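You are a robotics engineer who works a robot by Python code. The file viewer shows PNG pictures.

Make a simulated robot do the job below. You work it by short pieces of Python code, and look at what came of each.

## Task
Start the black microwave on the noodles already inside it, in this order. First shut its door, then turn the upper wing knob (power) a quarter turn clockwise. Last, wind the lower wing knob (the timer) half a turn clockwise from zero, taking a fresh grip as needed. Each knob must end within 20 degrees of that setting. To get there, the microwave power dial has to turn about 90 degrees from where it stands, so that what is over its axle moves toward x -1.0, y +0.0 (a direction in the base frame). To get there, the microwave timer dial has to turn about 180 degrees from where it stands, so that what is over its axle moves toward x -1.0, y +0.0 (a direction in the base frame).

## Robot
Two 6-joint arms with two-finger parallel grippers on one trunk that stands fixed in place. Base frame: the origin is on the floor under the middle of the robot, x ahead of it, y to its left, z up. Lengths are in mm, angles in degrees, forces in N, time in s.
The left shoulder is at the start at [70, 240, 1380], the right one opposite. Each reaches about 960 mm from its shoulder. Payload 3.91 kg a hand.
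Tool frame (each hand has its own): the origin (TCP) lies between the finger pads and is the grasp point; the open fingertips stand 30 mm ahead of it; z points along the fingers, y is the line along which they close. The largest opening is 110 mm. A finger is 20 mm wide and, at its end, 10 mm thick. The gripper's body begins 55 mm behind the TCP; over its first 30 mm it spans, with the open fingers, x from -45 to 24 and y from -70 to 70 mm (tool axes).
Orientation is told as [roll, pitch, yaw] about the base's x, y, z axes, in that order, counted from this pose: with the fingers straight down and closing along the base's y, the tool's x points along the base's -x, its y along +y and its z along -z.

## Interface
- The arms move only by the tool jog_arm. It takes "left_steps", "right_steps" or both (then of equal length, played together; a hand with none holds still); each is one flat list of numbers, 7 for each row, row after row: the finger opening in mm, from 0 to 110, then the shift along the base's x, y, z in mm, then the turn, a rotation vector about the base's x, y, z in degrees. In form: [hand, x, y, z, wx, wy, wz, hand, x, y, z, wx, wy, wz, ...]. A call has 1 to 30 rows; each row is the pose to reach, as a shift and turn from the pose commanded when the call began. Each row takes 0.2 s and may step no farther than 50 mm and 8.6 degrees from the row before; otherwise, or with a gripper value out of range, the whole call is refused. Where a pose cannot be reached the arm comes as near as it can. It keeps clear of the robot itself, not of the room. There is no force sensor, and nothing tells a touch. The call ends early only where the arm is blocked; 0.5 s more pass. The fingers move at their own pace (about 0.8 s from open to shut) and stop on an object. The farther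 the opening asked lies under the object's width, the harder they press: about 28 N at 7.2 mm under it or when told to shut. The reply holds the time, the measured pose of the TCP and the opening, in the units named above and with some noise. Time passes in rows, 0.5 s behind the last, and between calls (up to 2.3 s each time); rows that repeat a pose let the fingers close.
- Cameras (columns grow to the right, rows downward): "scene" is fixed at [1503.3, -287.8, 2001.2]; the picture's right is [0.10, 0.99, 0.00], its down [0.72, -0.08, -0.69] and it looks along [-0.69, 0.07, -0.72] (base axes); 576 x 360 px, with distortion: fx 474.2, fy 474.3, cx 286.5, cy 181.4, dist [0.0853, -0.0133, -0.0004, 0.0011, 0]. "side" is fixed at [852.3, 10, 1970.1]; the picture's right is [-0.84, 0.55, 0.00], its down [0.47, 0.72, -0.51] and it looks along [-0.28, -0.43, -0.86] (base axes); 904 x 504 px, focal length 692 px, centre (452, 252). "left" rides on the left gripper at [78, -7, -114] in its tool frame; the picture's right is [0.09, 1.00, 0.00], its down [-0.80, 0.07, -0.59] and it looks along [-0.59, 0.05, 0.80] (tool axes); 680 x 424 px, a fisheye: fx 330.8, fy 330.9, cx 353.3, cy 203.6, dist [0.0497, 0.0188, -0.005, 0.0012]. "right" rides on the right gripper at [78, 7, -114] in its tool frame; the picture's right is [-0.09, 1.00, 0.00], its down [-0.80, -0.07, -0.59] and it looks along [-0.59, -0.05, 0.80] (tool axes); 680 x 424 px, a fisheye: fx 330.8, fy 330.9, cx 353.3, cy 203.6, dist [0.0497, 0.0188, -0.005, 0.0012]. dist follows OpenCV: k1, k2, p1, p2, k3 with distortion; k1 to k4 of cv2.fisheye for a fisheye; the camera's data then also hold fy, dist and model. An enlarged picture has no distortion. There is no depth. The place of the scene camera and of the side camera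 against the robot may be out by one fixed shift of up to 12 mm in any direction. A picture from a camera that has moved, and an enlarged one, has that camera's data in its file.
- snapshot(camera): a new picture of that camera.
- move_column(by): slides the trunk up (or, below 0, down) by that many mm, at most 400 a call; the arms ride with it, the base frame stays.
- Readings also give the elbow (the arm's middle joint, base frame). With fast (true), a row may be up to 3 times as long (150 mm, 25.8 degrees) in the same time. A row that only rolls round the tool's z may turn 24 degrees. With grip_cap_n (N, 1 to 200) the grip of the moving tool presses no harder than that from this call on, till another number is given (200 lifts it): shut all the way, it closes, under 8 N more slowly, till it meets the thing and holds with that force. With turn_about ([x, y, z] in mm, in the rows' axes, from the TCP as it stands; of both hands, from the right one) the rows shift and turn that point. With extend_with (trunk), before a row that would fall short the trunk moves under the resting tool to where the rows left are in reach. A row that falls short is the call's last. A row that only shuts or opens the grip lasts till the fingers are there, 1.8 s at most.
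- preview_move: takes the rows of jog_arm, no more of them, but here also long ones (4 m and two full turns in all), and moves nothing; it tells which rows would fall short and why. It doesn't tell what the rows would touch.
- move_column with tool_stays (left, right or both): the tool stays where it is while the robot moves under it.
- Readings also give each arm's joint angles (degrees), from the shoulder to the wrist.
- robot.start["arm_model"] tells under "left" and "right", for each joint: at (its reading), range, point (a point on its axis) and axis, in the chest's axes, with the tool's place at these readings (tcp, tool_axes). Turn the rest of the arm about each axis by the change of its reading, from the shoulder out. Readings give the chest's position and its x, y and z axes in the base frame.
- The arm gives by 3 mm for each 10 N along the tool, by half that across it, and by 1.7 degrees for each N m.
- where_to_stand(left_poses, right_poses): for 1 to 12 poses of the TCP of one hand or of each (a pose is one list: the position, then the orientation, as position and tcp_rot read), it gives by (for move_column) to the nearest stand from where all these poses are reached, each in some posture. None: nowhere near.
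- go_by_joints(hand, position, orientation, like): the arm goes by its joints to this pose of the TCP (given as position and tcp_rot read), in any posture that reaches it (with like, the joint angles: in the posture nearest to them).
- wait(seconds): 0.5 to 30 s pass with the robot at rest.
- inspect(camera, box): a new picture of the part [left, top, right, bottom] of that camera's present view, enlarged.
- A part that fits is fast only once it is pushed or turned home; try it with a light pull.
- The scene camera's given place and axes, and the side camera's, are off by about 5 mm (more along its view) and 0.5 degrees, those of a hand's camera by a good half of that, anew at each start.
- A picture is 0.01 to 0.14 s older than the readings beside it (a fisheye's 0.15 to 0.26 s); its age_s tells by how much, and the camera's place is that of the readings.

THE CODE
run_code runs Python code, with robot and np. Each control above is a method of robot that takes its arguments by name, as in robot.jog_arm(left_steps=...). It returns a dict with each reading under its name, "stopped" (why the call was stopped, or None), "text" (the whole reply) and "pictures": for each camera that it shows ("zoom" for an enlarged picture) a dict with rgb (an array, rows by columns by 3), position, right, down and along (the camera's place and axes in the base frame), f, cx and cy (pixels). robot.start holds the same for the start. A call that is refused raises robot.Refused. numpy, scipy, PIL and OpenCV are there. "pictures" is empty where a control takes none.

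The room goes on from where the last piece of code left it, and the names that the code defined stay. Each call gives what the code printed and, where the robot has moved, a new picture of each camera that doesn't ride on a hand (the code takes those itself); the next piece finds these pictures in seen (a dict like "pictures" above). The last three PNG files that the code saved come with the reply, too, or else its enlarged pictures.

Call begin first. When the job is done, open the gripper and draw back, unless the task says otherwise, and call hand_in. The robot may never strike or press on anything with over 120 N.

Request:
begin()

```text
The code runs in /workdir/runs/start0.
clock: 0.0
left_position: [724.0, 239.6, 1002.6]
left_tcp_rot: [0.1, 0.1, 0.0]
left_gripper_width: 110.3
left_joint angles: [44.7, 0.0, 0.0, 63.3, 0.1, -107.9, 0.0]
left_elbow: [370.0, 241.4, 1101.9]
right_position: [421.6, -493.6, 1184.1]
right_tcp_rot: [0.0, 0.1, 0.1]
right_gripper_width: 110.0
right_joint angles: [-6.8, 98.6, 0.0, 118.7, 94.2, -79.8, 28.8]
right_elbow: [96.9, -645.9, 1436.8]
trunk travel left (down, up): [-875.0, 65.0]
chest position: [4.5, -1.1, 1379.9]
chest axes: [[1.0, 0.0, -0.0029], [0.0, 1.0, 0.0015], [0.0029, -0.0015, 1.0]]
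at 0 s; pictures: scene, side
```

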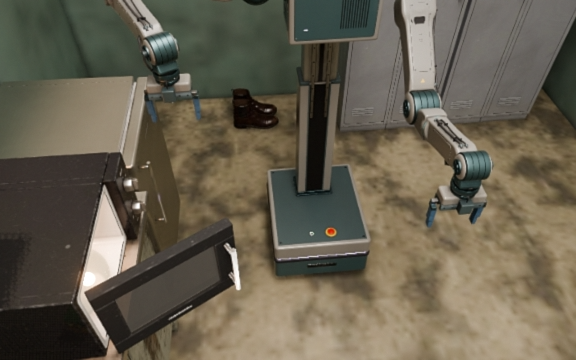

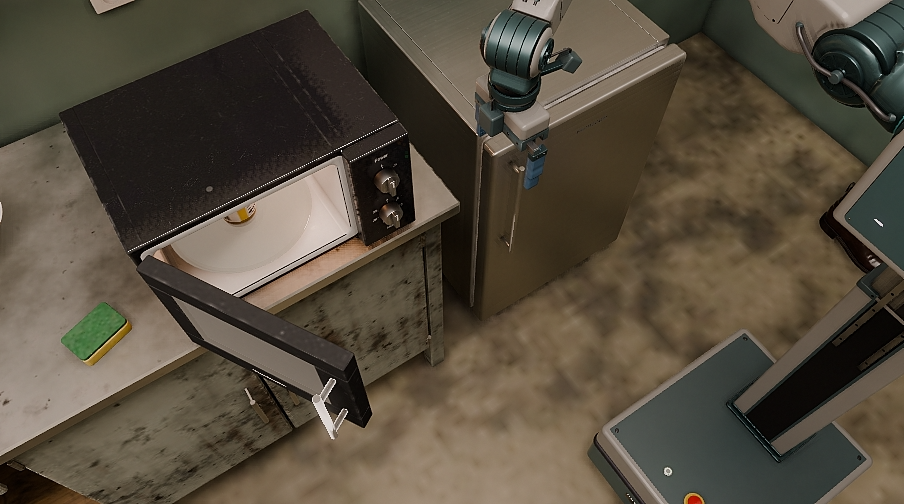

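```python
import json
s=robot.start
for k,v in s.items():
    if k not in('pictures',): print(k, v)
for c,p in s['pictures'].items():
    print(c,{k:v for k,v in p.items() if k!='rgb'})
r=robot.inspect(camera='side',box=[330,110,450,270])
print(r['text'])
r2=robot.inspect(camera='scene',box=[70,140,270,360])
```

```text
stopped None
text clock: 0.0
left_position: [724.0, 239.6, 1002.6]
left_tcp_rot: [0.1, 0.1, 0.0]
left_gripper_width: 110.3
left_joint angles: [44.7, 0.0, 0.0, 63.3, 0.1, -107.9, 0.0]
left_elbow: [370.0, 241.4, 1101.9]
right_position: [421.6, -493.6, 1184.1]
right_tcp_rot: [0.0, 0.1, 0.1]
right_gripper_width: 110.0
right_joint angles: [-6.8, 98.6, 0.0, 118.7, 94.2, -79.8, 28.8]
right_elbow: [96.9, -645.9, 1436.8]
trunk travel left (down, up): [-875.0, 65.0]
chest position: [4.5, -1.1, 1379.9]
chest axes: [[1.0, 0.0, -0.0029], [0.0, 1.0, 0.0015], [0.0029, -0.0015, 1.0]]
clock 0.0
left_position [724.0, 239.6, 1002.6]
left_tcp_rot [0.1, 0.1, 0.0]
left_gripper_width 110.3
left_joint angles [44.7, 0.0, 0.0, 63.3, 0.1, -107.9, 0.0]
left_elbow [370.0, 241.4, 1101.9]
right_position [421.6, -493.6, 1184.1]
right_tcp_rot [0.0, 0.1, 0.1]
right_gripper_width 110.0
right_joint angles [-6.8, 98.6, 0.0, 118.7, 94.2, -79.8, 28.8]
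right_elbow [96.9, -645.9, 1436.8]
trunk travel left (down, up) [-875.0, 65.0]
chest position [4.5, -1.1, 1379.9]
chest axes [[1.0, 0.0, -0.0029], [0.0, 1.0, 0.0015], [0.0029, -0.0015, 1.0]]
arm_model {'left': {'at': [44.67, 0.05, 0.0, 63.31, 0.05, -107.87, -0.02], 'range': [[-66.0, 170.0], [-23.0, 147.0], [0.0, 0.0], [2.0, 144.0], [-164.0, 164.0], [-115.0, 115.0], [-172.0, 172.0]], 'point': [[66.0, 167.8, 0.6], [66.0, 242.0, 0.5], [152.7, 242.0, -86.7], [369.2, 242.0, -276.1], [484.9, 242.0, -259.2], [717.5, 242.2, -183.0], [717.8, 242.2, -238.0]], 'axis': [[0.0, -1.0, 0.0015], [0.7091, 0.001, 0.7051], [0.0, 0.0, 0.0], [0.0006, -1.0, 0.0008], [-0.9503, -0.0008, -0.3115], [0.0003, -1.0, 0.0017], [-0.0048, 0.0017, 1.0]], 'slides': [False, False, False, False, False, False, False], 'tcp': [718.4, 241.9, -373.0], 'tool_axes': [[-1.0, 0.0001, -0.0048], [0.0001, 1.0, -0.0017], [0.0048, -0.0017, -1.0]]}, 'right': {'at': [-6.76, 98.6, 0.0, 118.75, 94.19, -79.85, 28.82], 'range': [[-66.0, 170.0], [-23.0, 147.0], [0.0, 0.0], [2.0, 144.0], [-164.0, 164.0], [-115.0, 115.0], [-172.0, 172.0]], 'point': [[66.0, -163.8, 1.1], [66.0, -238.0, 1.2], [68.1, -359.6, 19.7], [92.9, -643.3, 60.5], [202.1, -605.9, 42.1], [413.3, -489.5, -0.2], [413.6, -489.6, -55.2]], 'axis': [[0.0, -1.0, 0.0015], [-0.9934, 0.0002, 0.1148], [0.0, 0.0, 0.0], [0.1135, 0.151, 0.982], [0.8627, 0.4753, -0.1728], [0.4832, -0.8755, 0.0045], [0.0052, -0.0022, -1.0]], 'slides': [False, False, False, False, False, False, False], 'tcp': [414.3, -489.9, -190.2], 'tool_axes': [[-1.0, -0.0013, -0.0052], [-0.0013, 1.0, -0.0022], [0.0052, -0.0022, -1.0]]}}
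scene {'position': array([1503.3, -287.8, 2001.2]), 'right': array([0.1048, 0.9945, 0.    ]), 'down': array([ 0.7181, -0.0757, -0.6918]), 'along': array([-0.688 ,  0.0725, -0.7221]), 'f': 474.2, 'cx': 286.5, 'cy': 181.4, 'fy': 474.3, 'dist': array([ 0.0853, -0.0133, -0.0004,  0.0011,  0.    ]), 'model': 'radial', 'age_s': 0.128}
right {'position': array([ 342.6, -486.6, 1297.9]), 'right': array([8.760e-02, 9.961e-01, 9.000e-04]), 'down': array([ 0.8019, -0.0711,  0.5931]), 'along': array([ 0.5909, -0.0513, -0.8051]), 'f': 330.8, 'cx': 353.3, 'cy': 203.6, 'fy': 330.9, 'dist': array([ 0.0497,  0.0188, -0.005 ,  0.0012]), 'model': 'fisheye', 'age_s': 0.218}
left {'position': array([ 647. ,  231.8, 1116.2]), 'right': array([-0.0885,  0.996 ,  0.0013]), 'down': array([0.8018, 0.0705, 0.5933]), 'along': array([ 0.5909,  0.0536, -0.805 ]), 'f': 330.8, 'cx': 353.3, 'cy': 203.6, 'fy': 330.9, 'dist': array([ 0.0497,  0.0188, -0.005 ,  0.0012]), 'model': 'fisheye', 'age_s': 0.219}
side {'position': array([ 852.3,   10. , 1970.1]), 'right': array([-0.8362,  0.5485,  0.    ]), 'down': array([ 0.4702,  0.7169, -0.5147]), 'along': array([-0.2823, -0.4304, -0.8574]), 'f': 692.4, 'cx': 452.0, 'cy': 252.0, 'age_s': 0.11}
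3.15 times; it has an f, cx and cy of its own
at 0 s; pictures: 002_zoom.png, 003_zoom.png
```

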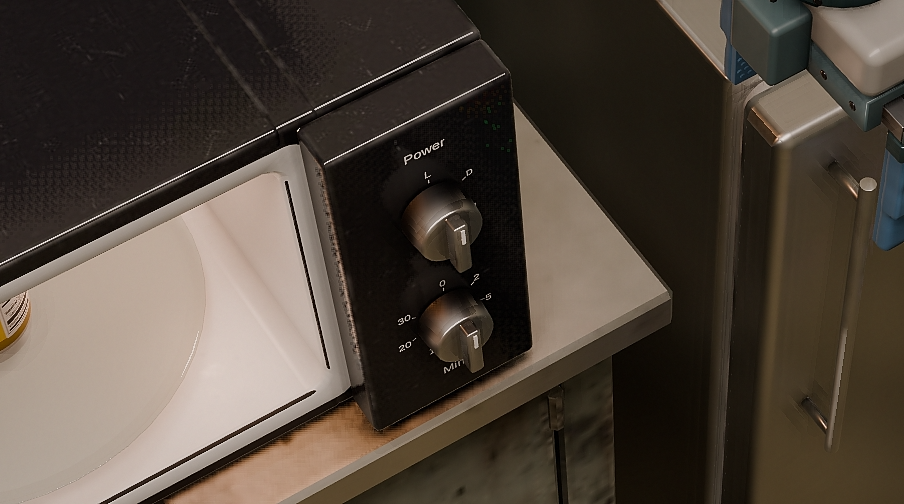

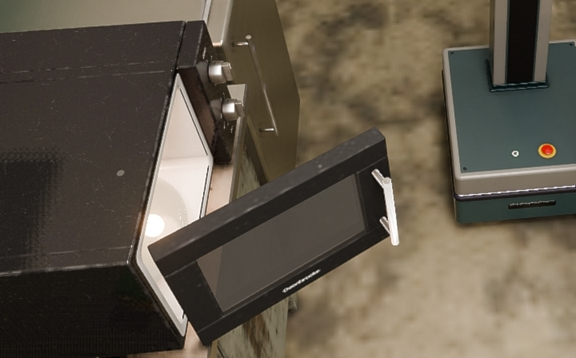

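```python
import cv2
from PIL import Image
from scipy.spatial.transform import Rotation as Rot
def ray(p,u,v):
    K=np.array([[p['f'],0,p['cx']],[0,p.get('fy',p['f']),p['cy']],[0,0,1.]])
    pt=np.array([[[u,v]]],float)
    if p.get('model')=='fisheye': x,y=cv2.fisheye.undistortPoints(pt,K,np.array(p['dist'],float))[0,0]
    elif p.get('dist') is not None: x,y=cv2.undistortPoints(pt,K,np.array(p['dist'],float))[0,0]
    else: x,y=(u-p['cx'])/p['f'],(v-p['cy'])/p['f']
    d=x*np.array(p['right'])+y*np.array(p['down'])+np.array(p['along'])
    return np.array(p['position'],float),d/np.linalg.norm(d)
def proj(p,X):
    X=np.atleast_2d(np.array(X,float))-p['position']
    c=np.stack([X@p['right'],X@p['down'],X@p['along']],1)
    K=np.array([[p['f'],0,p['cx']],[0,p.get('fy',p['f']),p['cy']],[0,0,1.]])
    if p.get('model')=='fisheye': return cv2.fisheye.projectPoints(c[:,None],np.zeros(3),np.zeros(3),K,np.array(p['dist'],float))[0][:,0]
    d=np.array(p['dist'],float) if p.get('dist') is not None else np.zeros(5)
    return cv2.projectPoints(c,np.zeros(3),np.zeros(3),K,d)[0][:,0]
def tri(*obs):
    A=np.zeros((3,3));b=np.zeros(3);rs=[]
    for p,u,v in obs:
        o,d=ray(p,u,v);M=np.eye(3)-np.outer(d,d);A+=M;b+=M@o;rs.append((o,M))
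    X=np.linalg.solve(A,b)
    return X.round(1),[round(float(np.linalg.norm(M@(X-o))),1) for o,M in rs]
def plane(p,u,v,ax,val):
    o,d=ray(p,u,v);return (o+d*(val-o[ax])/d[ax]).round(1)
Z1=r['pictures']['zoom'];Z2=r2['pictures']['zoom']
SC=s['pictures']['scene'];SD=s['pictures']['side']
print('knob up',tri((Z1,461,240),(Z2,231,70)))
print('knob low',tri((Z1,473,343),(Z2,241,107)))
print('panel top right front',tri((Z1,508,72),(Z2,207,22)))
print('panel top left front',tri((Z1,324,164),(Z2,196,67)))
print('door tip top outer',tri((SD,345,375),(Z2,385,139)))
print('door tip top inner',tri((SD,354,352),(Z2,376,128)))
print('door hinge top outer',tri((SD,137,269),(Z2,159,265)))
print('door hinge top inner',tri((SD,150,256),(Z2,149,250)))
print('door tip bottom outer',tri((SD,364,427),(Z2,392,236)))
print('handle top',tri((SD,317,399),(Z2,388,180)))
print('handle bot',tri((SD,335,436),(Z2,396,243)))
print('mw top left front',tri((SD,130,254),(Z2,129,263)))
r3=robot.inspect(camera='side',box=[100,220,420,460])
rr=robot.snapshot(camera='right');Image.fromarray(rr['pictures']['right']['rgb']).save('r.png')
Image.fromarray(r3['pictures']['zoom']['rgb']).save('z.png')
```

```text
knob up (array([ 566.7, -599.7, 1061. ]), [3.2, 3.2])
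knob low (array([ 565.7, -602.5,  964.3]), [1.5, 1.5])
panel top right front (array([ 515.3, -630.5, 1126.9]), [4.5, 4.5])
panel top left front (array([ 619.4, -632.8, 1125.9]), [2.7, 2.7])
door tip top outer (array([ 789. , -340.7, 1115.9]), [1.6, 1.6])
door tip top inner (array([ 765.8, -356.9, 1118.3]), [2.9, 2.9])
door hinge top outer (array([ 960.7, -634.2, 1118.5]), [3.5, 3.5])
door hinge top inner (array([ 937.2, -649.6, 1115.6]), [1.1, 1.1])
door tip bottom outer (array([ 787.3, -351.1,  854.3]), [0.8, 0.8])
handle top (array([ 834.9, -342.9, 1081.5]), [1.2, 1.2])
handle bot (array([ 835.5, -343.4,  911.4]), [0.8, 0.8])
mw top left front (array([ 958.7, -666.9, 1121. ]), [1.1, 1.1])
at 0 s; pictures: r.png, z.png
```

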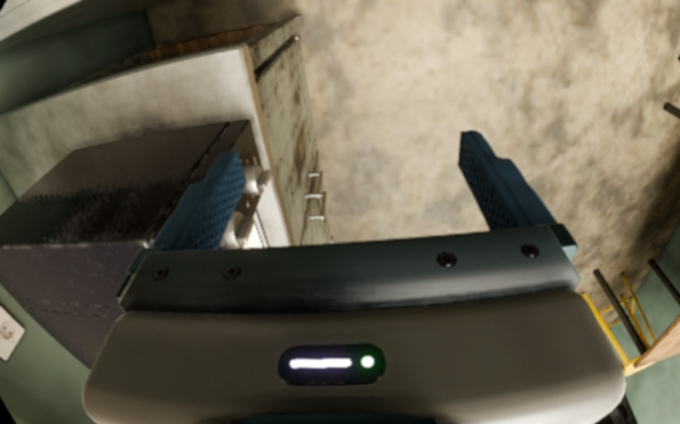

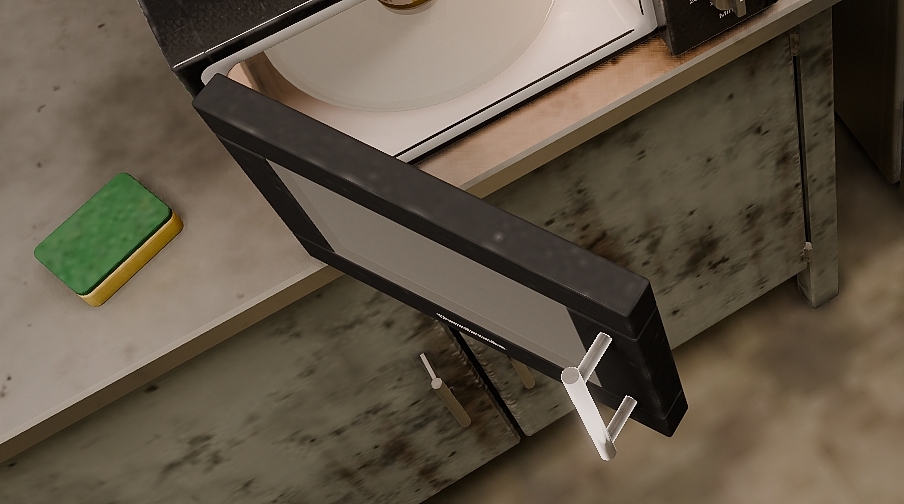

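```python
from scipy.optimize import least_squares
AM=s['arm_model']['right']
R0=np.diag([-1.,1,-1])
def rpy2R(e): return Rot.from_euler('xyz',e,degrees=True).as_matrix()@R0
def R2rpy(R): return Rot.from_matrix(R@R0.T).as_euler('xyz',degrees=True)
def fk(q,chest=np.array([4.5,-1.1,1379.9])):
    R=np.eye(3);t=np.zeros(3);pts=[]
    for i in range(7):
        p=np.array(AM['point'][i]);a=np.array(AM['axis'][i]);pts.append(R@p+t+chest)
        if np.linalg.norm(a)<.5: continue
        Ri=Rot.from_rotvec(a/np.linalg.norm(a)*np.radians(q[i]-AM['at'][i])).as_matrix()
        t=R@(p-Ri@p)+t;R=R@Ri
    return R@np.array(AM['tcp'])+t+chest,R@np.array(AM['tool_axes']).T,pts
def ik(P,R,q0,chest=np.array([4.5,-1.1,1379.9])):
    idx=[0,1,3,4,5,6];rg=np.array(AM['range'])[idx]
    def f(x):
        q=np.zeros(7);q[idx]=x;p,Rr,_=fk(q,chest)
        return np.r_[p-P,200*Rot.from_matrix(Rr@R.T).as_rotvec()]
    so=least_squares(f,np.clip(np.array(q0,float)[idx],rg[:,0]+.1,rg[:,1]-.1),bounds=(rg[:,0],rg[:,1]))
    q=np.zeros(7);q[idx]=so.x
    return q.round(1),round(float(np.linalg.norm(so.fun)),1)
def toolR(az,pitch=0,roll=0):
    # fingers at azimuth az, pitched down; roll 0 = camera up, positive = clockwise seen from behind
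    a,p=np.radians([az,pitch]);z=np.array([np.cos(a)*np.cos(p),np.sin(a)*np.cos(p),-np.sin(p)])
    x=np.array([0,0,1.])-z*z[2];x/=np.linalg.norm(x)
    R=np.stack([x,np.cross(z,x),z],1)
    return R@Rot.from_euler('z',roll,degrees=True).as_matrix()
q0=s['right_joint angles']
print(fk(q0)[0])
for ch in (1380,1280,1180):
  print('chest',ch)
  C=np.array([4.5,-1.1,ch])
  for name,P,R in [('look',[566,-480,1100],toolR(-90)),('k1',[566,-608,1061],toolR(-90)),('k1b',[566,-608,1061],toolR(-90,0,90)),('k2',[566,-608,964],toolR(-90)),('k2b',[566,-608,964],toolR(-90,0,90)),('k2c',[566,-608,964],toolR(-90,0,180)),
     ('h',[835,-343,1000],toolR(-60)),('h0',[795,-273,1000],toolR(-60)),('hb',[835,-343,1000],toolR(-75)),('push',[700,-600,1000],toolR(-90)),('push0',[730,-440,1000],toolR(-90))]:
    q,e=ik(np.array(P,float),R,[20,30,0,80,70,-80,-90],C);print(name,q,e,fk(q,C)[2][3].round())
print('fridge top corner',tri((SD,487,143),(SC,134,150)))
print('fridge far corner',tri((SD,683,48),(SC,146,80)))
print('counter corner',tri((Z1,670,292),(Z2,244,86)))
```

```text
[ 418.95989112 -491.19210709 1189.48440571]
chest 1380
look [  18.4    6.8    0.    90.4  -83.1  -90.1 -109. ] 0.0 [ 219. -288. 1002.]
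k1 [ 18.   21.2   0.   80.  -69.  -86.4 -98.8] 0.0 [ 209. -388. 1024.]
k1b [ 18.   21.2   0.   80.  -69.  -86.4  -8.8] 0.0 [ 209. -388. 1024.]
k2 [ 18.3  17.9   0.   64.8 -73.7 -82.5 -84.4] 0.0 [ 213. -366. 1018.]
k2b [ 18.3  17.9   0.   64.8 -73.7 -82.5   5.6] 0.0 [ 213. -366. 1018.]
k2c [ 18.3  17.9   0.   64.8 106.3  82.5 -84.4] 0.0 [ 213. -366. 1018.]
h [  57.4   -4.5    0.     6.  -104.3  -67.5  -61.3] 1.3 [ 426. -207. 1179.]
h0 [  42.3  -10.5    0.    34.5 -102.6  -69.4  -76.7] 0.0 [ 357. -165. 1097.]
hb [ 59.   -5.4   0.    6.  -96.4 -75.6 -65.1] 31.7 [ 431. -201. 1189.]
push [ 44.7  13.4   0.   29.1 -83.3 -78.3 -74.6] 0.0 [ 366. -335. 1113.]
push0 [ 48.7   0.8   0.   23.8 -89.6 -89.3 -72.6] 0.0 [ 392. -245. 1127.]
chest 1280
look [  23.9    7.8    0.    99.4  -82.2  -91.3 -123.4] 0.0 [ 254. -295.  919.]
k1 [  21.3   24.8    0.    90.7  -65.1  -90.3 -112.1] 0.0 [ 225. -412.  942.]
k1b [ 21.3  24.8   0.   90.6 -65.1 -90.3 -22.1] 0.0 [ 225. -412.  942.]
k2 [ 18.   21.4   0.   80.4 -68.8 -86.5 -99.2] 0.0 [ 209. -389.  925.]
k2b [ 18.   21.4   0.   80.4 -68.8 -86.5  -9.2] 0.0 [ 209. -389.  925.]
k2c [ 18.   21.3   0.   80.4 111.2  86.5 -99.2] 0.0 [ 209. -389.  925.]
h [ 46.3  -5.1   0.   44.2 -93.  -63.7 -91. ] 0.0 [ 380. -203. 1014.]
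h0 [ 39.6 -12.    0.   55.1 -96.8 -67.  -95.9] 0.0 [ 342. -154.  986.]
hb [ 65.6  -5.9   0.    6.  -95.2 -81.4 -71.6] 1.2 [ 451. -197. 1132.]
push [ 40.8  15.2   0.   51.9 -77.8 -80.7 -93.8] 0.0 [ 345. -347.  996.]
push0 [ 43.8   0.9   0.   49.2 -89.2 -89.4 -93.2] 0.0 [ 370. -246. 1000.]
chest 1180
look [  32.4    8.6    0.   104.5  -81.6  -92.2 -136.9] 0.0 [ 306. -301.  850.]
k1 [  28.    27.7    0.    97.2  -62.4  -93.4 -124.6] 0.0 [ 259. -430.  871.]
k1b [ 28.   27.7   0.   97.2 -62.4 -93.4 -34.6] 0.0 [ 259. -430.  871.]
k2 [  21.5   24.9    0.    90.9  -65.   -90.4 -112.5] 0.0 [ 226. -412.  843.]
k2b [ 21.5  24.9   0.   90.9 -65.  -90.4 -22.5] 0.0 [ 226. -412.  843.]
k2c [  21.5   24.9    0.    90.9  115.    90.4 -112.5] 0.0 [ 226. -412.  843.]
h [  48.1   -5.6    0.    57.   -86.2  -64.2 -107.1] 0.0 [ 388. -200.  924.]
h0 [  42.4  -13.2    0.    66.1  -91.7  -67.1 -110.8] 0.0 [ 355. -146.  901.]
hb [ 58.   -6.5   0.   37.5 -92.3 -80.2 -95.9] 0.0 [ 427. -193.  983.]
push [  43.2   16.8    0.    63.3  -74.8  -82.6 -107.7] 0.0 [ 355. -358.  910.]
push0 [  46.1    1.     0.    61.1  -89.   -89.5 -107.3] 0.0 [ 381. -247.  912.]
fridge top corner (array([ 342.5, -649.5,  978.3]), [0.9, 0.9])
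fridge far corner (array([-236.2, -699.4,  861. ]), [10.6, 10.6])
counter corner (array([ 412.4, -634.7,  855.7]), [1.2, 1.2])
at 0 s; pictures: none, as the robot has not moved
```

```python
Pt=np.array([540,-380,1200.]);Rt=toolR(-90,20,0)
qt,e=ik(Pt,Rt,[20,10,0,90,-70,-80,-90]);print(qt,e,R2rpy(Rt))
for t in np.linspace(0,1,11):
    q=np.array(q0)*(1-t)+qt*t;p,R,pts=fk(q);print(round(t,1),p.round(),'z',R[:,2].round(2),'elbow',pts[3].round(),'wrist',pts[5].round())
Pc=np.array(s['right_position']);Rc=rpy2R(s['right_tcp_rot'])
rv=Rot.from_matrix(Rt@Rc.T).as_rotvec(degrees=True);print(rv)
print(robot.preview_move(right_steps=[110,*(Pt-Pc),*rv])['text'])
```

```text
[  26.4   -6.9    0.   108.3  -82.1 -101.9 -133.5] 0.0 [6.36110936e-15 7.00000000e+01 9.00000000e+01]
0.0 [ 419. -491. 1189.] z [ 0.01 -0.   -1.  ] elbow [  97. -644. 1440.] wrist [ 418. -491. 1379.]
0.1 [ 451. -520. 1167.] z [ 0.17 -0.11 -0.98] elbow [  90. -649. 1367.] wrist [ 418. -500. 1353.]
0.2 [ 482. -541. 1149.] z [ 0.32 -0.22 -0.92] elbow [  90. -640. 1293.] wrist [ 421. -499. 1324.]
0.3 [ 511. -555. 1137.] z [ 0.43 -0.34 -0.84] elbow [ 100. -617. 1223.] wrist [ 429. -490. 1295.]
0.4 [ 535. -560. 1129.] z [ 0.49 -0.46 -0.74] elbow [ 117. -581. 1159.] wrist [ 442. -471. 1269.]
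0.5 [ 553. -555. 1127.] z [ 0.5  -0.59 -0.64] elbow [ 140. -534. 1104.] wrist [ 458. -444. 1248.]
0.6 [ 564. -540. 1129.] z [ 0.46 -0.7  -0.55] elbow [ 167. -477. 1060.] wrist [ 476. -407. 1233.]
0.7 [ 568. -515. 1137.] z [ 0.38 -0.79 -0.47] elbow [ 196. -411. 1030.] wrist [ 495. -364. 1226.]
0.8 [ 565. -479. 1150.] z [ 0.27 -0.87 -0.41] elbow [ 225. -340. 1014.] wrist [ 513. -314. 1229.]
0.9 [ 556. -433. 1171.] z [ 0.14 -0.92 -0.37] elbow [ 250. -266. 1013.] wrist [ 529. -259. 1242.]
1.0 [ 540. -380. 1200.] z [ 0.   -0.94 -0.34] elbow [ 270. -190. 1026.] wrist [ 540. -201. 1265.]
[-54.29560916  54.20092805  77.55089786]
right hand would fall short: row 1 (row 1: joint 2 at its end (1 is at the shoulder); short by 114.0 mm and 75.0 degrees; another posture of the arm reaches the last pose; with extend_with the robot looks for a place from which the rows are in reach)
at 0 s; pictures: scene, side
```

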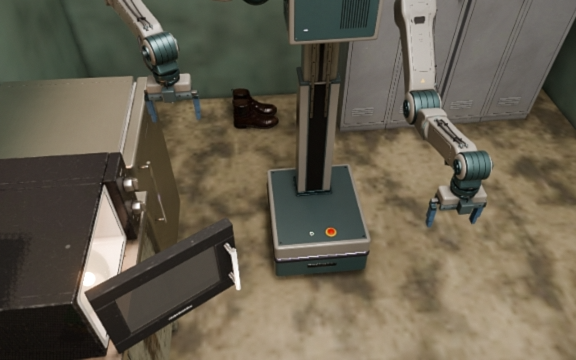

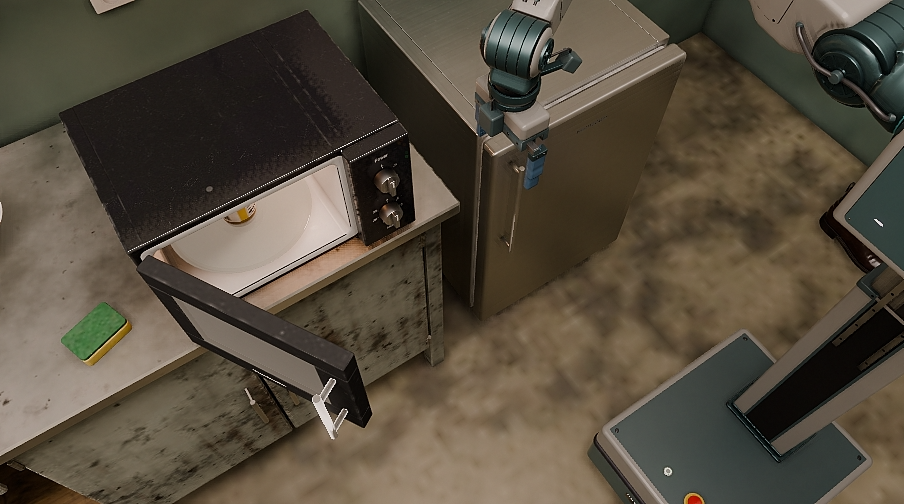

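```python
def showpath(qa,qb):
    for t in np.linspace(0,1,6):
        q=np.array(qa)*(1-t)+np.array(qb)*t;p,R,pts=fk(q);print(' ',round(t,1),p.round(),'z',R[:,2].round(2),'elbow',pts[3].round(),'wrist',pts[5].round())
for qm in ([20,10,0,100,10,-90,0],[25,15,0,105,20,-80,-20],[30,5,0,105,0,-80,-30]):
    print(qm,R2rpy(fk(qm)[1]).round(1));showpath(q0,qm);print();showpath(qm,qt)
```

```text
[20, 10, 0, 100, 10, -90, 0] [ -0.9 -30.    2. ]
  0.0 [ 419. -491. 1189.] z [ 0.01 -0.   -1.  ] elbow [  97. -644. 1440.] wrist [ 418. -491. 1379.]
  0.2 [ 462. -509. 1144.] z [ 0.2   0.02 -0.98] elbow [  89. -644. 1316.] wrist [ 424. -512. 1330.]
  0.4 [ 507. -502. 1095.] z [ 0.34  0.02 -0.94] elbow [ 104. -605. 1198.] wrist [ 442. -505. 1273.]
  0.6 [ 555. -467. 1049.] z [ 0.44  0.01 -0.9 ] elbow [ 137. -532. 1101.] wrist [ 472. -468. 1220.]
  0.8 [ 603. -400. 1017.] z [ 0.49 -0.   -0.87] elbow [ 183. -430. 1036.] wrist [ 510. -399. 1183.]
  1.0 [ 645. -303. 1008.] z [ 0.5   0.   -0.87] elbow [ 228. -311. 1009.] wrist [ 550. -303. 1172.]

  0.0 [ 645. -303. 1008.] z [ 0.5   0.   -0.87] elbow [ 228. -311. 1009.] wrist [ 550. -303. 1172.]
  0.2 [ 645. -330. 1032.] z [ 0.5  -0.26 -0.83] elbow [ 238. -287. 1009.] wrist [ 551. -281. 1189.]
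  0.4 [ 635. -354. 1066.] z [ 0.45 -0.5  -0.74] elbow [ 247. -263. 1011.] wrist [ 550. -259. 1207.]
  0.6 [ 613. -372. 1108.] z [ 0.34 -0.7  -0.62] elbow [ 256. -239. 1015.] wrist [ 548. -239. 1226.]
  0.8 [ 581. -382. 1153.] z [ 0.19 -0.85 -0.48] elbow [ 263. -215. 1020.] wrist [ 545. -219. 1245.]
  1.0 [ 540. -380. 1200.] z [ 0.   -0.94 -0.34] elbow [ 270. -190. 1026.] wrist [ 540. -201. 1265.]
[25, 15, 0, 105, 20, -80, -20] [-19.7 -46.5  34.2]
  0.0 [ 419. -491. 1189.] z [ 0.01 -0.   -1.  ] elbow [  97. -644. 1440.] wrist [ 418. -491. 1379.]
  0.2 [ 467. -497. 1157.] z [ 0.23  0.05 -0.97] elbow [  90. -645. 1324.] wrist [ 423. -507. 1342.]
  0.4 [ 521. -484. 1129.] z [ 0.43  0.08 -0.9 ] elbow [ 109. -611. 1213.] wrist [ 440. -499. 1300.]
  0.6 [ 579. -448. 1110.] z [ 0.58  0.1  -0.81] elbow [ 149. -546. 1120.] wrist [ 469. -466. 1264.]
  0.8 [ 637. -388. 1106.] z [ 0.68  0.1  -0.72] elbow [ 202. -455. 1058.] wrist [ 507. -407. 1243.]
  1.0 [ 689. -306. 1123.] z [ 0.75  0.1  -0.65] elbow [ 257. -346. 1031.] wrist [ 546. -326. 1246.]

  0.0 [ 689. -306. 1123.] z [ 0.75  0.1  -0.65] elbow [ 257. -346. 1031.] wrist [ 546. -326. 1246.]
  0.2 [ 684. -335. 1119.] z [ 0.72 -0.18 -0.67] elbow [ 262. -315. 1026.] wrist [ 547. -301. 1246.]
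  0.4 [ 665. -361. 1127.] z [ 0.62 -0.45 -0.64] elbow [ 265. -284. 1023.] wrist [ 546. -275. 1248.]
  0.6 [ 633. -380. 1145.] z [ 0.46 -0.68 -0.57] elbow [ 268. -253. 1022.] wrist [ 545. -250. 1252.]
  0.8 [ 590. -387. 1170.] z [ 0.25 -0.85 -0.46] elbow [ 270. -222. 1023.] wrist [ 543. -225. 1258.]
  1.0 [ 540. -380. 1200.] z [ 0.   -0.94 -0.34] elbow [ 270. -190. 1026.] wrist [ 540. -201. 1265.]
[30, 5, 0, 105, 0, -80, -30] [-40.  -42.2  45.7]
  0.0 [ 419. -491. 1189.] z [ 0.01 -0.   -1.  ] elbow [  97. -644. 1440.] wrist [ 418. -491. 1379.]
  0.2 [ 477. -501. 1156.] z [ 0.28  0.02 -0.96] elbow [  91. -643. 1310.] wrist [ 423. -505. 1339.]
  0.4 [ 541. -487. 1131.] z [ 0.5   0.02 -0.86] elbow [ 118. -599. 1189.] wrist [ 445. -490. 1295.]
  0.6 [ 607. -445. 1120.] z [ 0.66 -0.01 -0.75] elbow [ 170. -516. 1095.] wrist [ 481. -444. 1263.]
  0.8 [ 668. -376. 1132.] z [ 0.76 -0.05 -0.65] elbow [ 234. -405. 1043.] wrist [ 524. -368. 1255.]
  1.0 [ 717. -284. 1171.] z [ 0.82 -0.08 -0.57] elbow [ 293. -275. 1038.] wrist [ 561. -269. 1279.]

  0.0 [ 717. -284. 1171.] z [ 0.82 -0.08 -0.57] elbow [ 293. -275. 1038.] wrist [ 561. -269. 1279.]
  0.2 [ 698. -316. 1163.] z [ 0.74 -0.32 -0.59] elbow [ 289. -258. 1034.] wrist [ 558. -254. 1275.]
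  0.4 [ 669. -344. 1163.] z [ 0.61 -0.55 -0.58] elbow [ 285. -241. 1031.] wrist [ 554. -241. 1272.]
  0.6 [ 632. -366. 1170.] z [ 0.43 -0.73 -0.52] elbow [ 281. -224. 1029.] wrist [ 549. -227. 1269.]
  0.8 [ 588. -379. 1183.] z [ 0.23 -0.87 -0.44] elbow [ 276. -207. 1027.] wrist [ 545. -214. 1267.]
  1.0 [ 540. -380. 1200.] z [ 0.   -0.94 -0.34] elbow [ 270. -190. 1026.] wrist [ 540. -201. 1265.]
at 0 s; pictures: none, as the robot has not moved
```

```python
qm=[10,8,0,125,15,-95,-10]
showpath(q0,qm);showpath(qm,qt)
p,R,_=fk(qm)
print(p,R2rpy(R))
```

```text
0.0 [ 419. -491. 1189.] z [ 0.01 -0.   -1.  ] elbow [  97. -644. 1440.] wrist [ 418. -491. 1379.]
  0.2 [ 438. -474. 1134.] z [ 0.15  0.05 -0.99] elbow [  87. -644. 1313.] wrist [ 409. -483. 1321.]
  0.4 [ 466. -435. 1090.] z [ 0.3   0.09 -0.95] elbow [  91. -603. 1192.] wrist [ 409. -452. 1270.]
  0.6 [ 498. -379. 1065.] z [ 0.44  0.12 -0.89] elbow [ 108. -526. 1090.] wrist [ 414. -402. 1234.]
  0.8 [ 527. -313. 1062.] z [ 0.55  0.14 -0.82] elbow [ 134. -420. 1018.] wrist [ 423. -339. 1218.]
  1.0 [ 549. -244. 1079.] z [ 0.63  0.14 -0.77] elbow [ 162. -297.  985.] wrist [ 430. -270. 1224.]
  0.0 [ 549. -244. 1079.] z [ 0.63  0.14 -0.77] elbow [ 162. -297.  985.] wrist [ 430. -270. 1224.]
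  0.2 [ 571. -290. 1083.] z [ 0.62 -0.16 -0.77] elbow [ 185. -276.  989.] wrist [ 453. -260. 1229.]
  0.4 [ 579. -331. 1098.] z [ 0.54 -0.43 -0.72] elbow [ 208. -254.  994.] wrist [ 476. -248. 1235.]
  0.6 [ 574. -361. 1123.] z [ 0.4  -0.67 -0.63] elbow [ 230. -233. 1003.] wrist [ 498. -235. 1243.]
  0.8 [ 560. -379. 1158.] z [ 0.21 -0.84 -0.5 ] elbow [ 251. -212. 1013.] wrist [ 520. -219. 1253.]
  1.0 [ 540. -380. 1200.] z [ 0.   -0.94 -0.34] elbow [ 270. -190. 1026.] wrist [ 540. -201. 1265.]
[ 549.09691381 -243.84938501 1078.5733091 ] [ -4.84114985 -39.60413182  19.95414836]
at 0 s; pictures: none, as the robot has not moved
```

```python
def short(r):
    print(r['stopped'],'|','t',r['clock'],'pos',r['right_position'],'rot',r['right_tcp_rot'],'w',r['right_gripper_width'],'q',r['right_joint angles'],'chest',r.get('chest position'))
r=robot.go_by_joints(hand='right',position=[float(x) for x in p],orientation=[float(x) for x in R2rpy(R)],like=qm);short(r)
if r['stopped'] is None and abs(r['right_joint angles'][1]-8)<10:
    r=robot.go_by_joints(hand='right',position=Pt.tolist(),orientation=[float(x) for x in R2rpy(Rt)],like=qt.tolist());short(r)
print(r['text'])
def snap(name='r.png',cam='right'):
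    rr=robot.snapshot(camera=cam);p=rr['pictures'][cam];Image.fromarray(p['rgb']).save(name);return p
def zoom(cam,box,name):
    rr=robot.inspect(camera=cam,box=[int(b) for b in box]);p=rr['pictures']['zoom'];Image.fromarray(p['rgb']).save(name);return p
H1=snap()
```

```text
Traceback (most recent call last):
  File "code7", line 4, in <module>
    r=robot.go_by_joints(hand='right',position=[float(x) for x in p],orientation=[float(x) for x in R2rpy(R)],like=qm);short(r)
Refused: it found no way there; nothing moved
at 0 s; pictures: scene, side
```

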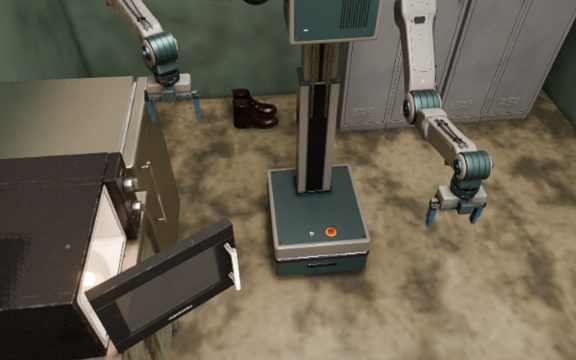

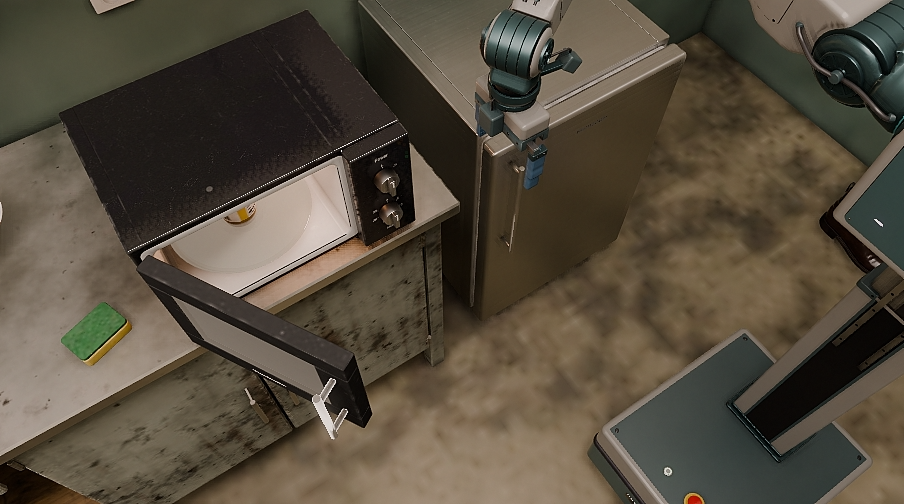

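```python
def snap(name='r.png',cam='right'):
    rr=robot.snapshot(camera=cam);p=rr['pictures'][cam];Image.fromarray(p['rgb']).save(name);return p
def zoom(cam,box,name):
    rr=robot.inspect(camera=cam,box=[int(b) for b in box]);p=rr['pictures']['zoom'];Image.fromarray(p['rgb']).save(name);return p
for qm in ([20,15,0,122,20,-75,-10],[25,20,0,120,20,-80,-10],[10,50,0,120,55,-75,10]):
    p,R,_=fk(qm)
    print(qm,R2rpy(R).round(1));showpath(q0,qm)
    print(robot.where_to_stand(right_poses=[[*map(float,p),*map(float,R2rpy(R))]])['text'])
```

```text
[20, 15, 0, 122, 20, -75, -10] [-24.4 -63.1  36.7]
  0.0 [ 419. -491. 1189.] z [ 0.01 -0.   -1.  ] elbow [  97. -644. 1440.] wrist [ 418. -491. 1379.]
  0.2 [ 458. -474. 1154.] z [ 0.24  0.07 -0.97] elbow [  89. -645. 1323.] wrist [ 413. -488. 1338.]
  0.4 [ 505. -438. 1135.] z [ 0.46  0.13 -0.88] elbow [ 103. -611. 1211.] wrist [ 419. -464. 1302.]
  0.6 [ 555. -389. 1137.] z [ 0.65  0.17 -0.74] elbow [ 135. -546. 1117.] wrist [ 432. -421. 1278.]
  0.8 [ 600. -331. 1160.] z [ 0.8   0.18 -0.58] elbow [ 179. -455. 1049.] wrist [ 449. -365. 1270.]
  1.0 [ 635. -271. 1204.] z [ 0.9   0.15 -0.41] elbow [ 226. -346. 1016.] wrist [ 464. -300. 1283.]
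by: 0.0
[25, 20, 0, 120, 20, -80, -10] [-30.4 -58.4  39.2]
  0.0 [ 419. -491. 1189.] z [ 0.01 -0.   -1.  ] elbow [  97. -644. 1440.] wrist [ 418. -491. 1379.]
  0.2 [ 460. -482. 1164.] z [ 0.24  0.05 -0.97] elbow [  90. -646. 1331.] wrist [ 415. -490. 1349.]
  0.4 [ 510. -456. 1153.] z [ 0.46  0.08 -0.89] elbow [ 107. -617. 1226.] wrist [ 423. -471. 1321.]
  0.6 [ 562. -416. 1159.] z [ 0.64  0.1  -0.76] elbow [ 145. -560. 1136.] wrist [ 439. -435. 1303.]
  0.8 [ 610. -366. 1185.] z [ 0.79  0.1  -0.61] elbow [ 197. -479. 1073.] wrist [ 460. -384. 1301.]
  1.0 [ 648. -310. 1230.] z [ 0.89  0.07 -0.45] elbow [ 252. -380. 1041.] wrist [ 479. -324. 1316.]
by: 0.0
[10, 50, 0, 120, 55, -75, 10] [  4.8 -42.9  13.4]
  0.0 [ 419. -491. 1189.] z [ 0.01 -0.   -1.  ] elbow [  97. -644. 1440.] wrist [ 418. -491. 1379.]
  0.2 [ 442. -481. 1169.] z [ 0.14  0.06 -0.99] elbow [  90. -649. 1373.] wrist [ 414. -492. 1357.]
  0.4 [ 468. -465. 1154.] z [ 0.28  0.11 -0.95] elbow [  91. -642. 1305.] wrist [ 414. -486. 1335.]
  0.6 [ 496. -443. 1144.] z [ 0.41  0.16 -0.9 ] elbow [  99. -623. 1239.] wrist [ 418. -474. 1314.]
  0.8 [ 526. -415. 1141.] z [ 0.53  0.21 -0.82] elbow [ 115. -594. 1179.] wrist [ 425. -454. 1298.]
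  1.0 [ 557. -383. 1147.] z [ 0.64  0.24 -0.73] elbow [ 137. -554. 1126.] wrist [ 435. -429. 1285.]
by: 0.0
at 0 s; pictures: scene, side
```

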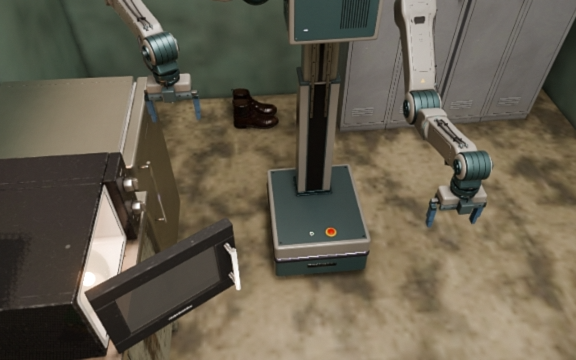

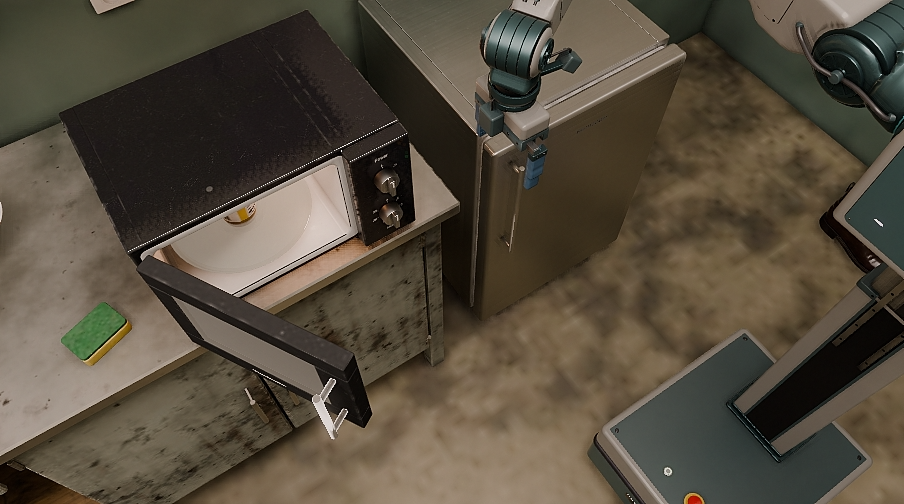

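```python
qm=[25,20,0,120,20,-80,-10]
p,R,_=fk(qm)
r=robot.go_by_joints(hand='right',position=[float(x) for x in p],orientation=[float(x) for x in R2rpy(R)],like=qm);short(r)
print(r['text'])
```

```text
Traceback (most recent call last):
  File "code9", line 4, in <module>
    r=robot.go_by_joints(hand='right',position=[float(x) for x in p],orientation=[float(x) for x in R2rpy(R)],like=qm);short(r)
Refused: it found no way there; nothing moved
at 0 s; pictures: scene, side
```

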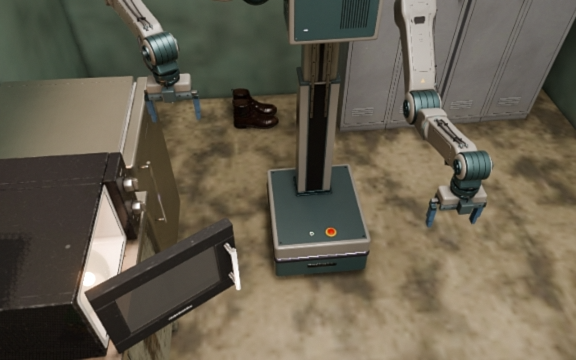

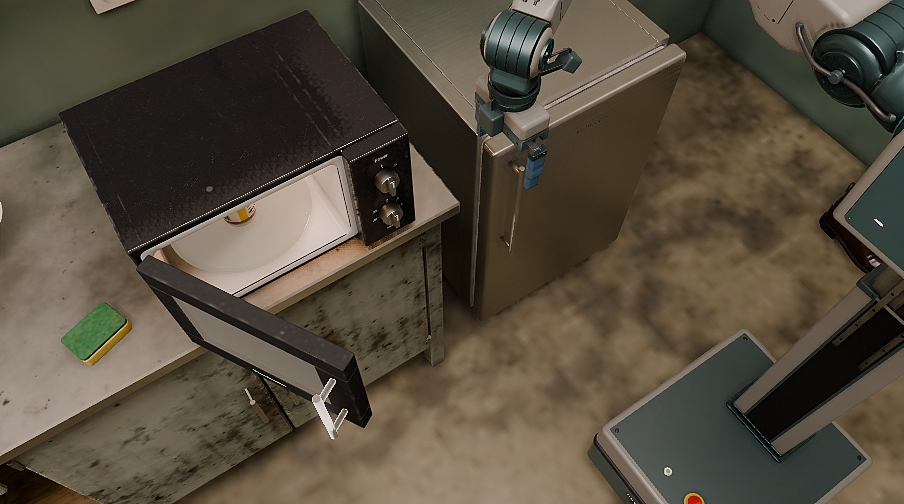

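```python
for qm in ([10,50,0,120,55,-75,10],[3,70,0,119,70,-78,20],[-3,80,0,118,80,-80,25]):
    p,R,_=fk(qm)
    try:
        r=robot.go_by_joints(hand='right',position=[float(x) for x in p],orientation=[float(x) for x in R2rpy(R)],like=[float(x) for x in qm]);short(r);print(qm,p,R2rpy(R));break
    except robot.Refused as e: print(qm,e)
```

```text
None | t 3.3 pos [556.0, -383.6, 1146.6] rot [5.1, -42.7, 13.2] w 110.0 q [10.1, 50.6, 0.0, 120.8, 55.3, -75.1, 10.8] chest [4.7, -0.6, 1379.9]
[10, 50, 0, 120, 55, -75, 10] [ 556.56033227 -383.29968705 1146.56000224] [  4.83465722 -42.8804907   13.39011672]
at 3 s; pictures: scene, side
```

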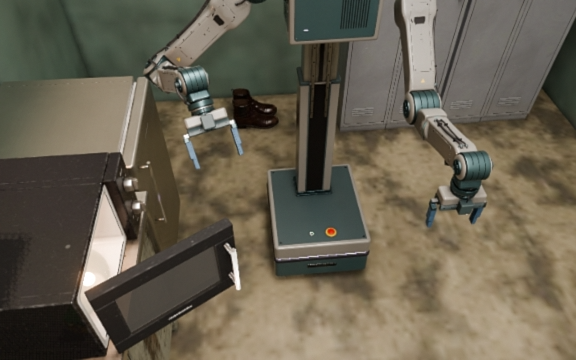

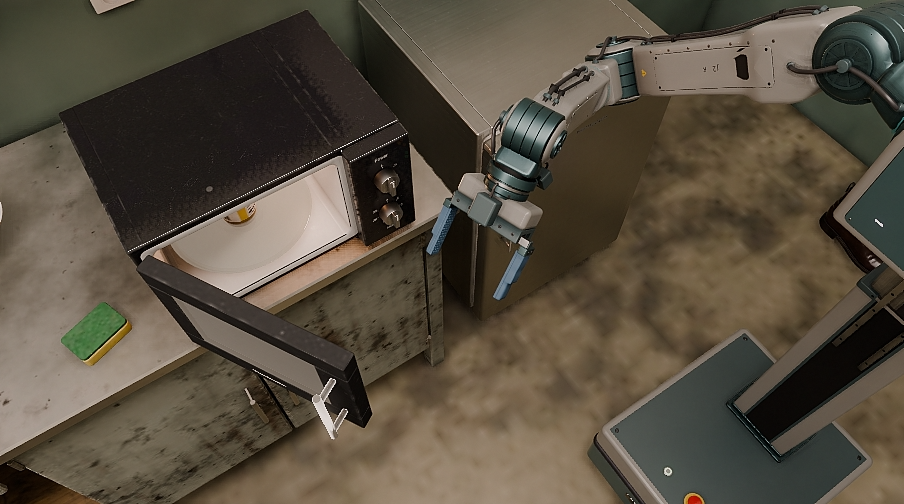

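```python
CP=p.copy();CR=R.copy();CW=110
def mkrows(poses,w=None):
    rows=[]
    for ps in poses:
        P,R=ps[0],ps[1];ww=ps[2] if len(ps)>2 else (CW if w is None else w)
        rows+= [float(ww),*map(float,np.array(P)-CP),*map(float,Rot.from_matrix(R@CR.T).as_rotvec(degrees=True))]
    return rows
def lin(P,R,step=30,astep=7,P0=None,R0_=None):
    P0=CP if P0 is None else P0;R0_=CR if R0_ is None else R0_
    P=np.array(P,float);rv=Rot.from_matrix(R@R0_.T).as_rotvec()
    n=int(max(1,np.ceil(np.linalg.norm(P-P0)/step),np.ceil(np.degrees(np.linalg.norm(rv))/astep)))
    return [(P0+(P-P0)*k/n,Rot.from_rotvec(rv*k/n).as_matrix()@R0_) for k in range(1,n+1)]
def play(poses,w=None,check=True,**kw):
    global CP,CR,CW,last
    for i in range(0,len(poses),30):
        ch=poses[i:i+30];rows=mkrows(ch,w)
        if check:
            t=robot.preview_move(right_steps=rows)['text']
            if 'would fall short' in t and 'no row' not in t.lower(): print('PREVIEW',t);return None
        last=robot.jog_arm(right_steps=rows,**kw)
        CW=rows[-7]
        if last['stopped']:
            CP=np.array(last['right_position'],float);CR=rpy2R(last['right_tcp_rot']);short(last);print(last['text']);return last
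        CP=np.array(ch[-1][0],float);CR=ch[-1][1]
    short(last)
    print('  err',(np.array(last['right_position'])-CP).round(1),Rot.from_matrix(rpy2R(last['right_tcp_rot'])@CR.T).as_rotvec(degrees=True).round(1))
    return last
def move(P,R=None,w=None,step=30,astep=7,**kw):
    return play(lin(P,CR if R is None else R,step,astep),w,**kw)
Pt=np.array([560,-440,1130.]);Rt=toolR(-90,0,0)
ps=lin(Pt,Rt)
q=r['right_joint angles']
for P,Rr in ps:
    q,e=ik(P,Rr,q);print(P.round(),q,e)
print(robot.preview_move(right_steps=mkrows(ps))['text'])
```

```text
[ 557. -386. 1146.] [ 13.8  46.4   0.  119.2  52.3 -85.    5.2] 0.0
[ 557. -389. 1145.] [ 17.4  42.6   0.  118.3  48.5 -94.6  -0. ] 0.0
[ 557. -391. 1144.] [  20.5   38.6    0.   117.2   43.5 -103.4   -5.9] 0.0
[ 557. -394. 1143.] [  23.3   34.7    0.   116.    37.3 -111.3  -12.5] 0.0
[ 557. -397. 1143.] [  24.2   32.5    0.   115.3   32.1 -115.   -18.8] 7.4
[ 558. -399. 1142.] [  23.6   31.8    0.   115.1   28.  -115.   -24.6] 22.3
[ 558. -402. 1141.] [  23.1   30.1    0.   114.9   21.7 -115.   -31.5] 36.0
[ 558. -405. 1140.] [  22.9   26.2    0.   114.4   10.4 -115.   -41.1] 47.4
[ 558. -408. 1139.] [  23.8   16.7    0.   112.5  -12.7 -115.   -56.7] 52.7
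[ 558. -410. 1139.] [  25.1   10.7    0.   110.2  -28.9 -115.   -68.5] 49.9
[ 558. -413. 1138.] [  25.9    8.     0.   108.2  -38.5 -115.   -76.8] 43.1
[ 559. -416. 1137.] [  26.6    6.4    0.   106.3  -45.5 -115.   -83.5] 33.9
[ 559. -418. 1136.] [  27.1    5.4    0.   104.5  -51.2 -115.   -89.4] 23.2
[ 559. -421. 1136.] [  27.6    4.8    0.   102.7  -56.1 -115.   -94.6] 11.3
[ 559. -424. 1135.] [  27.8    4.2    0.   101.   -60.7 -114.5  -99.2] 0.0
[ 559. -426. 1134.] [  26.6    3.1    0.    99.8  -66.3 -110.5 -102.8] 0.0
[ 559. -429. 1133.] [  25.3    2.2    0.    98.7  -71.4 -106.4 -105.9] 0.0
[ 560. -432. 1132.] [  23.8    1.6    0.    97.6  -76.1 -102.2 -108.5] 0.0
[ 560. -435. 1132.] [  22.3    1.3    0.    96.7  -80.5  -98.1 -110.8] 0.0
[ 560. -437. 1131.] [  20.6    1.3    0.    95.9  -84.6  -94.1 -112.6] 0.0
[ 560. -440. 1130.] [  18.9    1.5    0.    95.2  -88.4  -90.2 -114.3] 0.0
right hand would fall short: row 5, 6, 7, 8, 9, 10, 11, 12, 13, 14, 15, 16, 17, 18, 19, 20, 21 (row 5: joint 5 at its end (1 is at the shoulder); short by 1.0 mm and 3.0 degrees; another posture of the arm reaches the last pose; with extend_with the robot looks for a place from which the rows are in reach)
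at 3 s; pictures: scene, side
```

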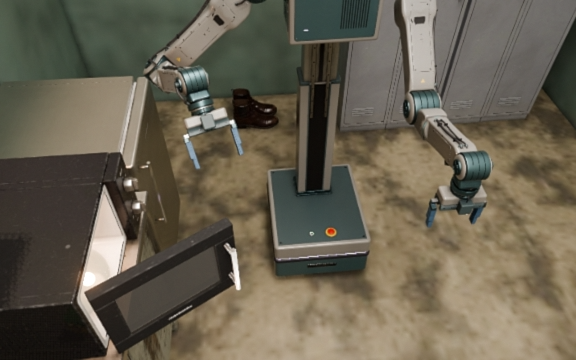

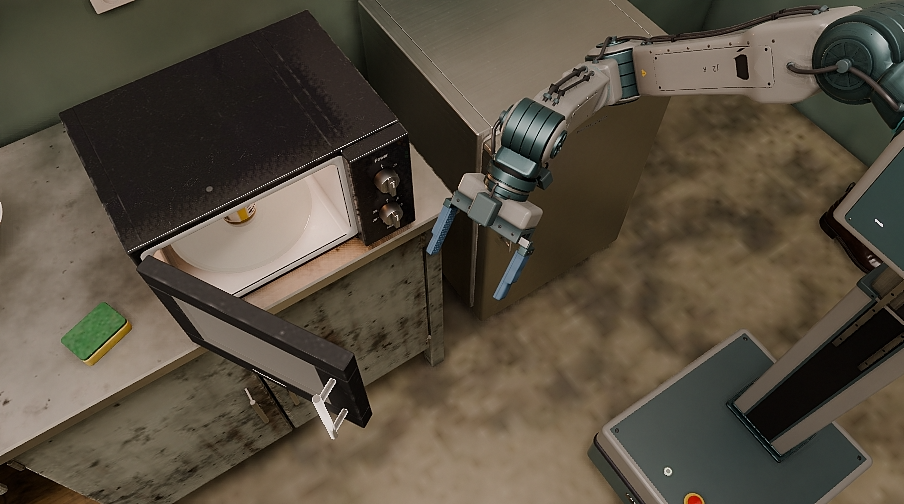

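```python
qa=np.array(r['right_joint angles']);qb,e=ik(Pt,Rt,[19,1,0,95,-88,-90,-114])
showpath(qa,qb)
N=28
pa=fk(qa)[0];off=CP-pa
ps=[]
for k in range(1,N+1):
    t=k/N;pp,Rr,_=fk(qa*(1-t)+qb*t);ps.append((pp+off*(1-t),Rr))
ps[-1]=(Pt,Rt)
print(robot.preview_move(right_steps=mkrows(ps))['text'])
```

```text
0.0 [ 554. -381. 1152.] z [ 0.64  0.24 -0.73] elbow [ 137. -556. 1129.] wrist [ 432. -427. 1290.]
  0.2 [ 596. -441. 1124.] z [ 0.72 -0.13 -0.68] elbow [ 155. -507. 1082.] wrist [ 459. -417. 1254.]
  0.4 [ 609. -486. 1105.] z [ 0.65 -0.48 -0.59] elbow [ 174. -451. 1045.] wrist [ 486. -395. 1216.]
  0.6 [ 601. -505. 1096.] z [ 0.46 -0.76 -0.45] elbow [ 192. -388. 1018.] wrist [ 513. -360. 1181.]
  0.8 [ 580. -490. 1104.] z [ 0.22 -0.94 -0.25] elbow [ 209. -320. 1003.] wrist [ 538. -311. 1152.]
  1.0 [ 560. -440. 1130.] z [-0. -1. -0.] elbow [ 223. -250. 1000.] wrist [ 560. -250. 1130.]
every row is in reach
at 3 s; pictures: scene, side
```

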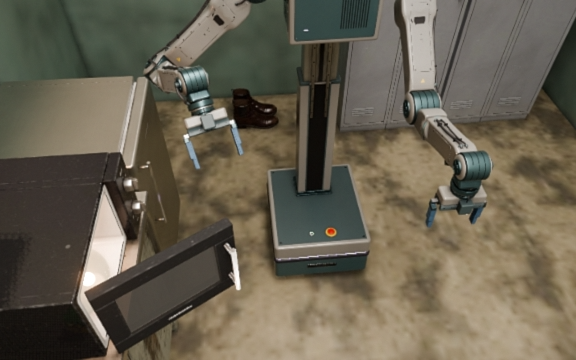

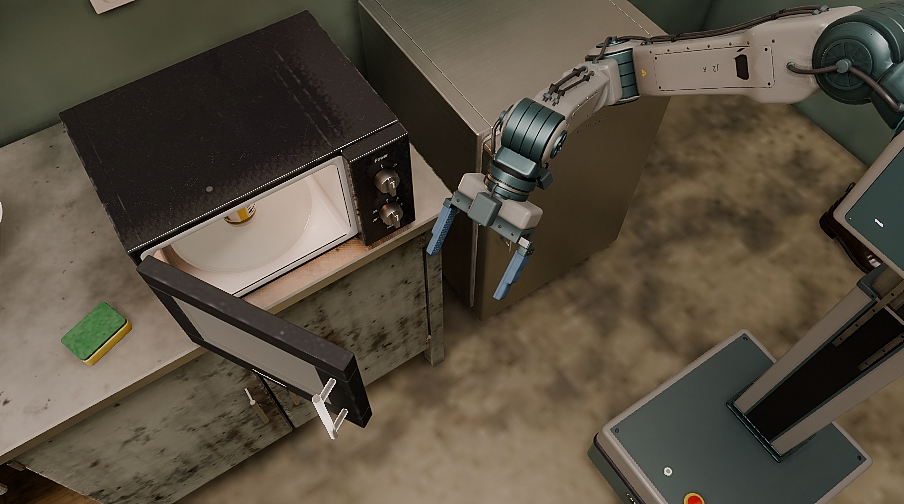

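```python
ps2=[(P+np.array([0,50*np.sin(np.pi*(k+1)/N),0]),Rr) for k,(P,Rr) in enumerate(ps)]
play(ps2)
H1=snap()
```

```text
None | t 10.2 pos [559.0, -440.4, 1129.9] rot [112.2, 89.8, -157.8] w 110.0 q [19.0, 1.4, 0.0, 96.1, -88.7, -90.3, -114.9] chest [5.3, 0.0, 1380.2]
  err [-1.  -0.4 -0.1] [-0.1  0.2 -0. ]
at 10 s; pictures: scene, side, r.png
```

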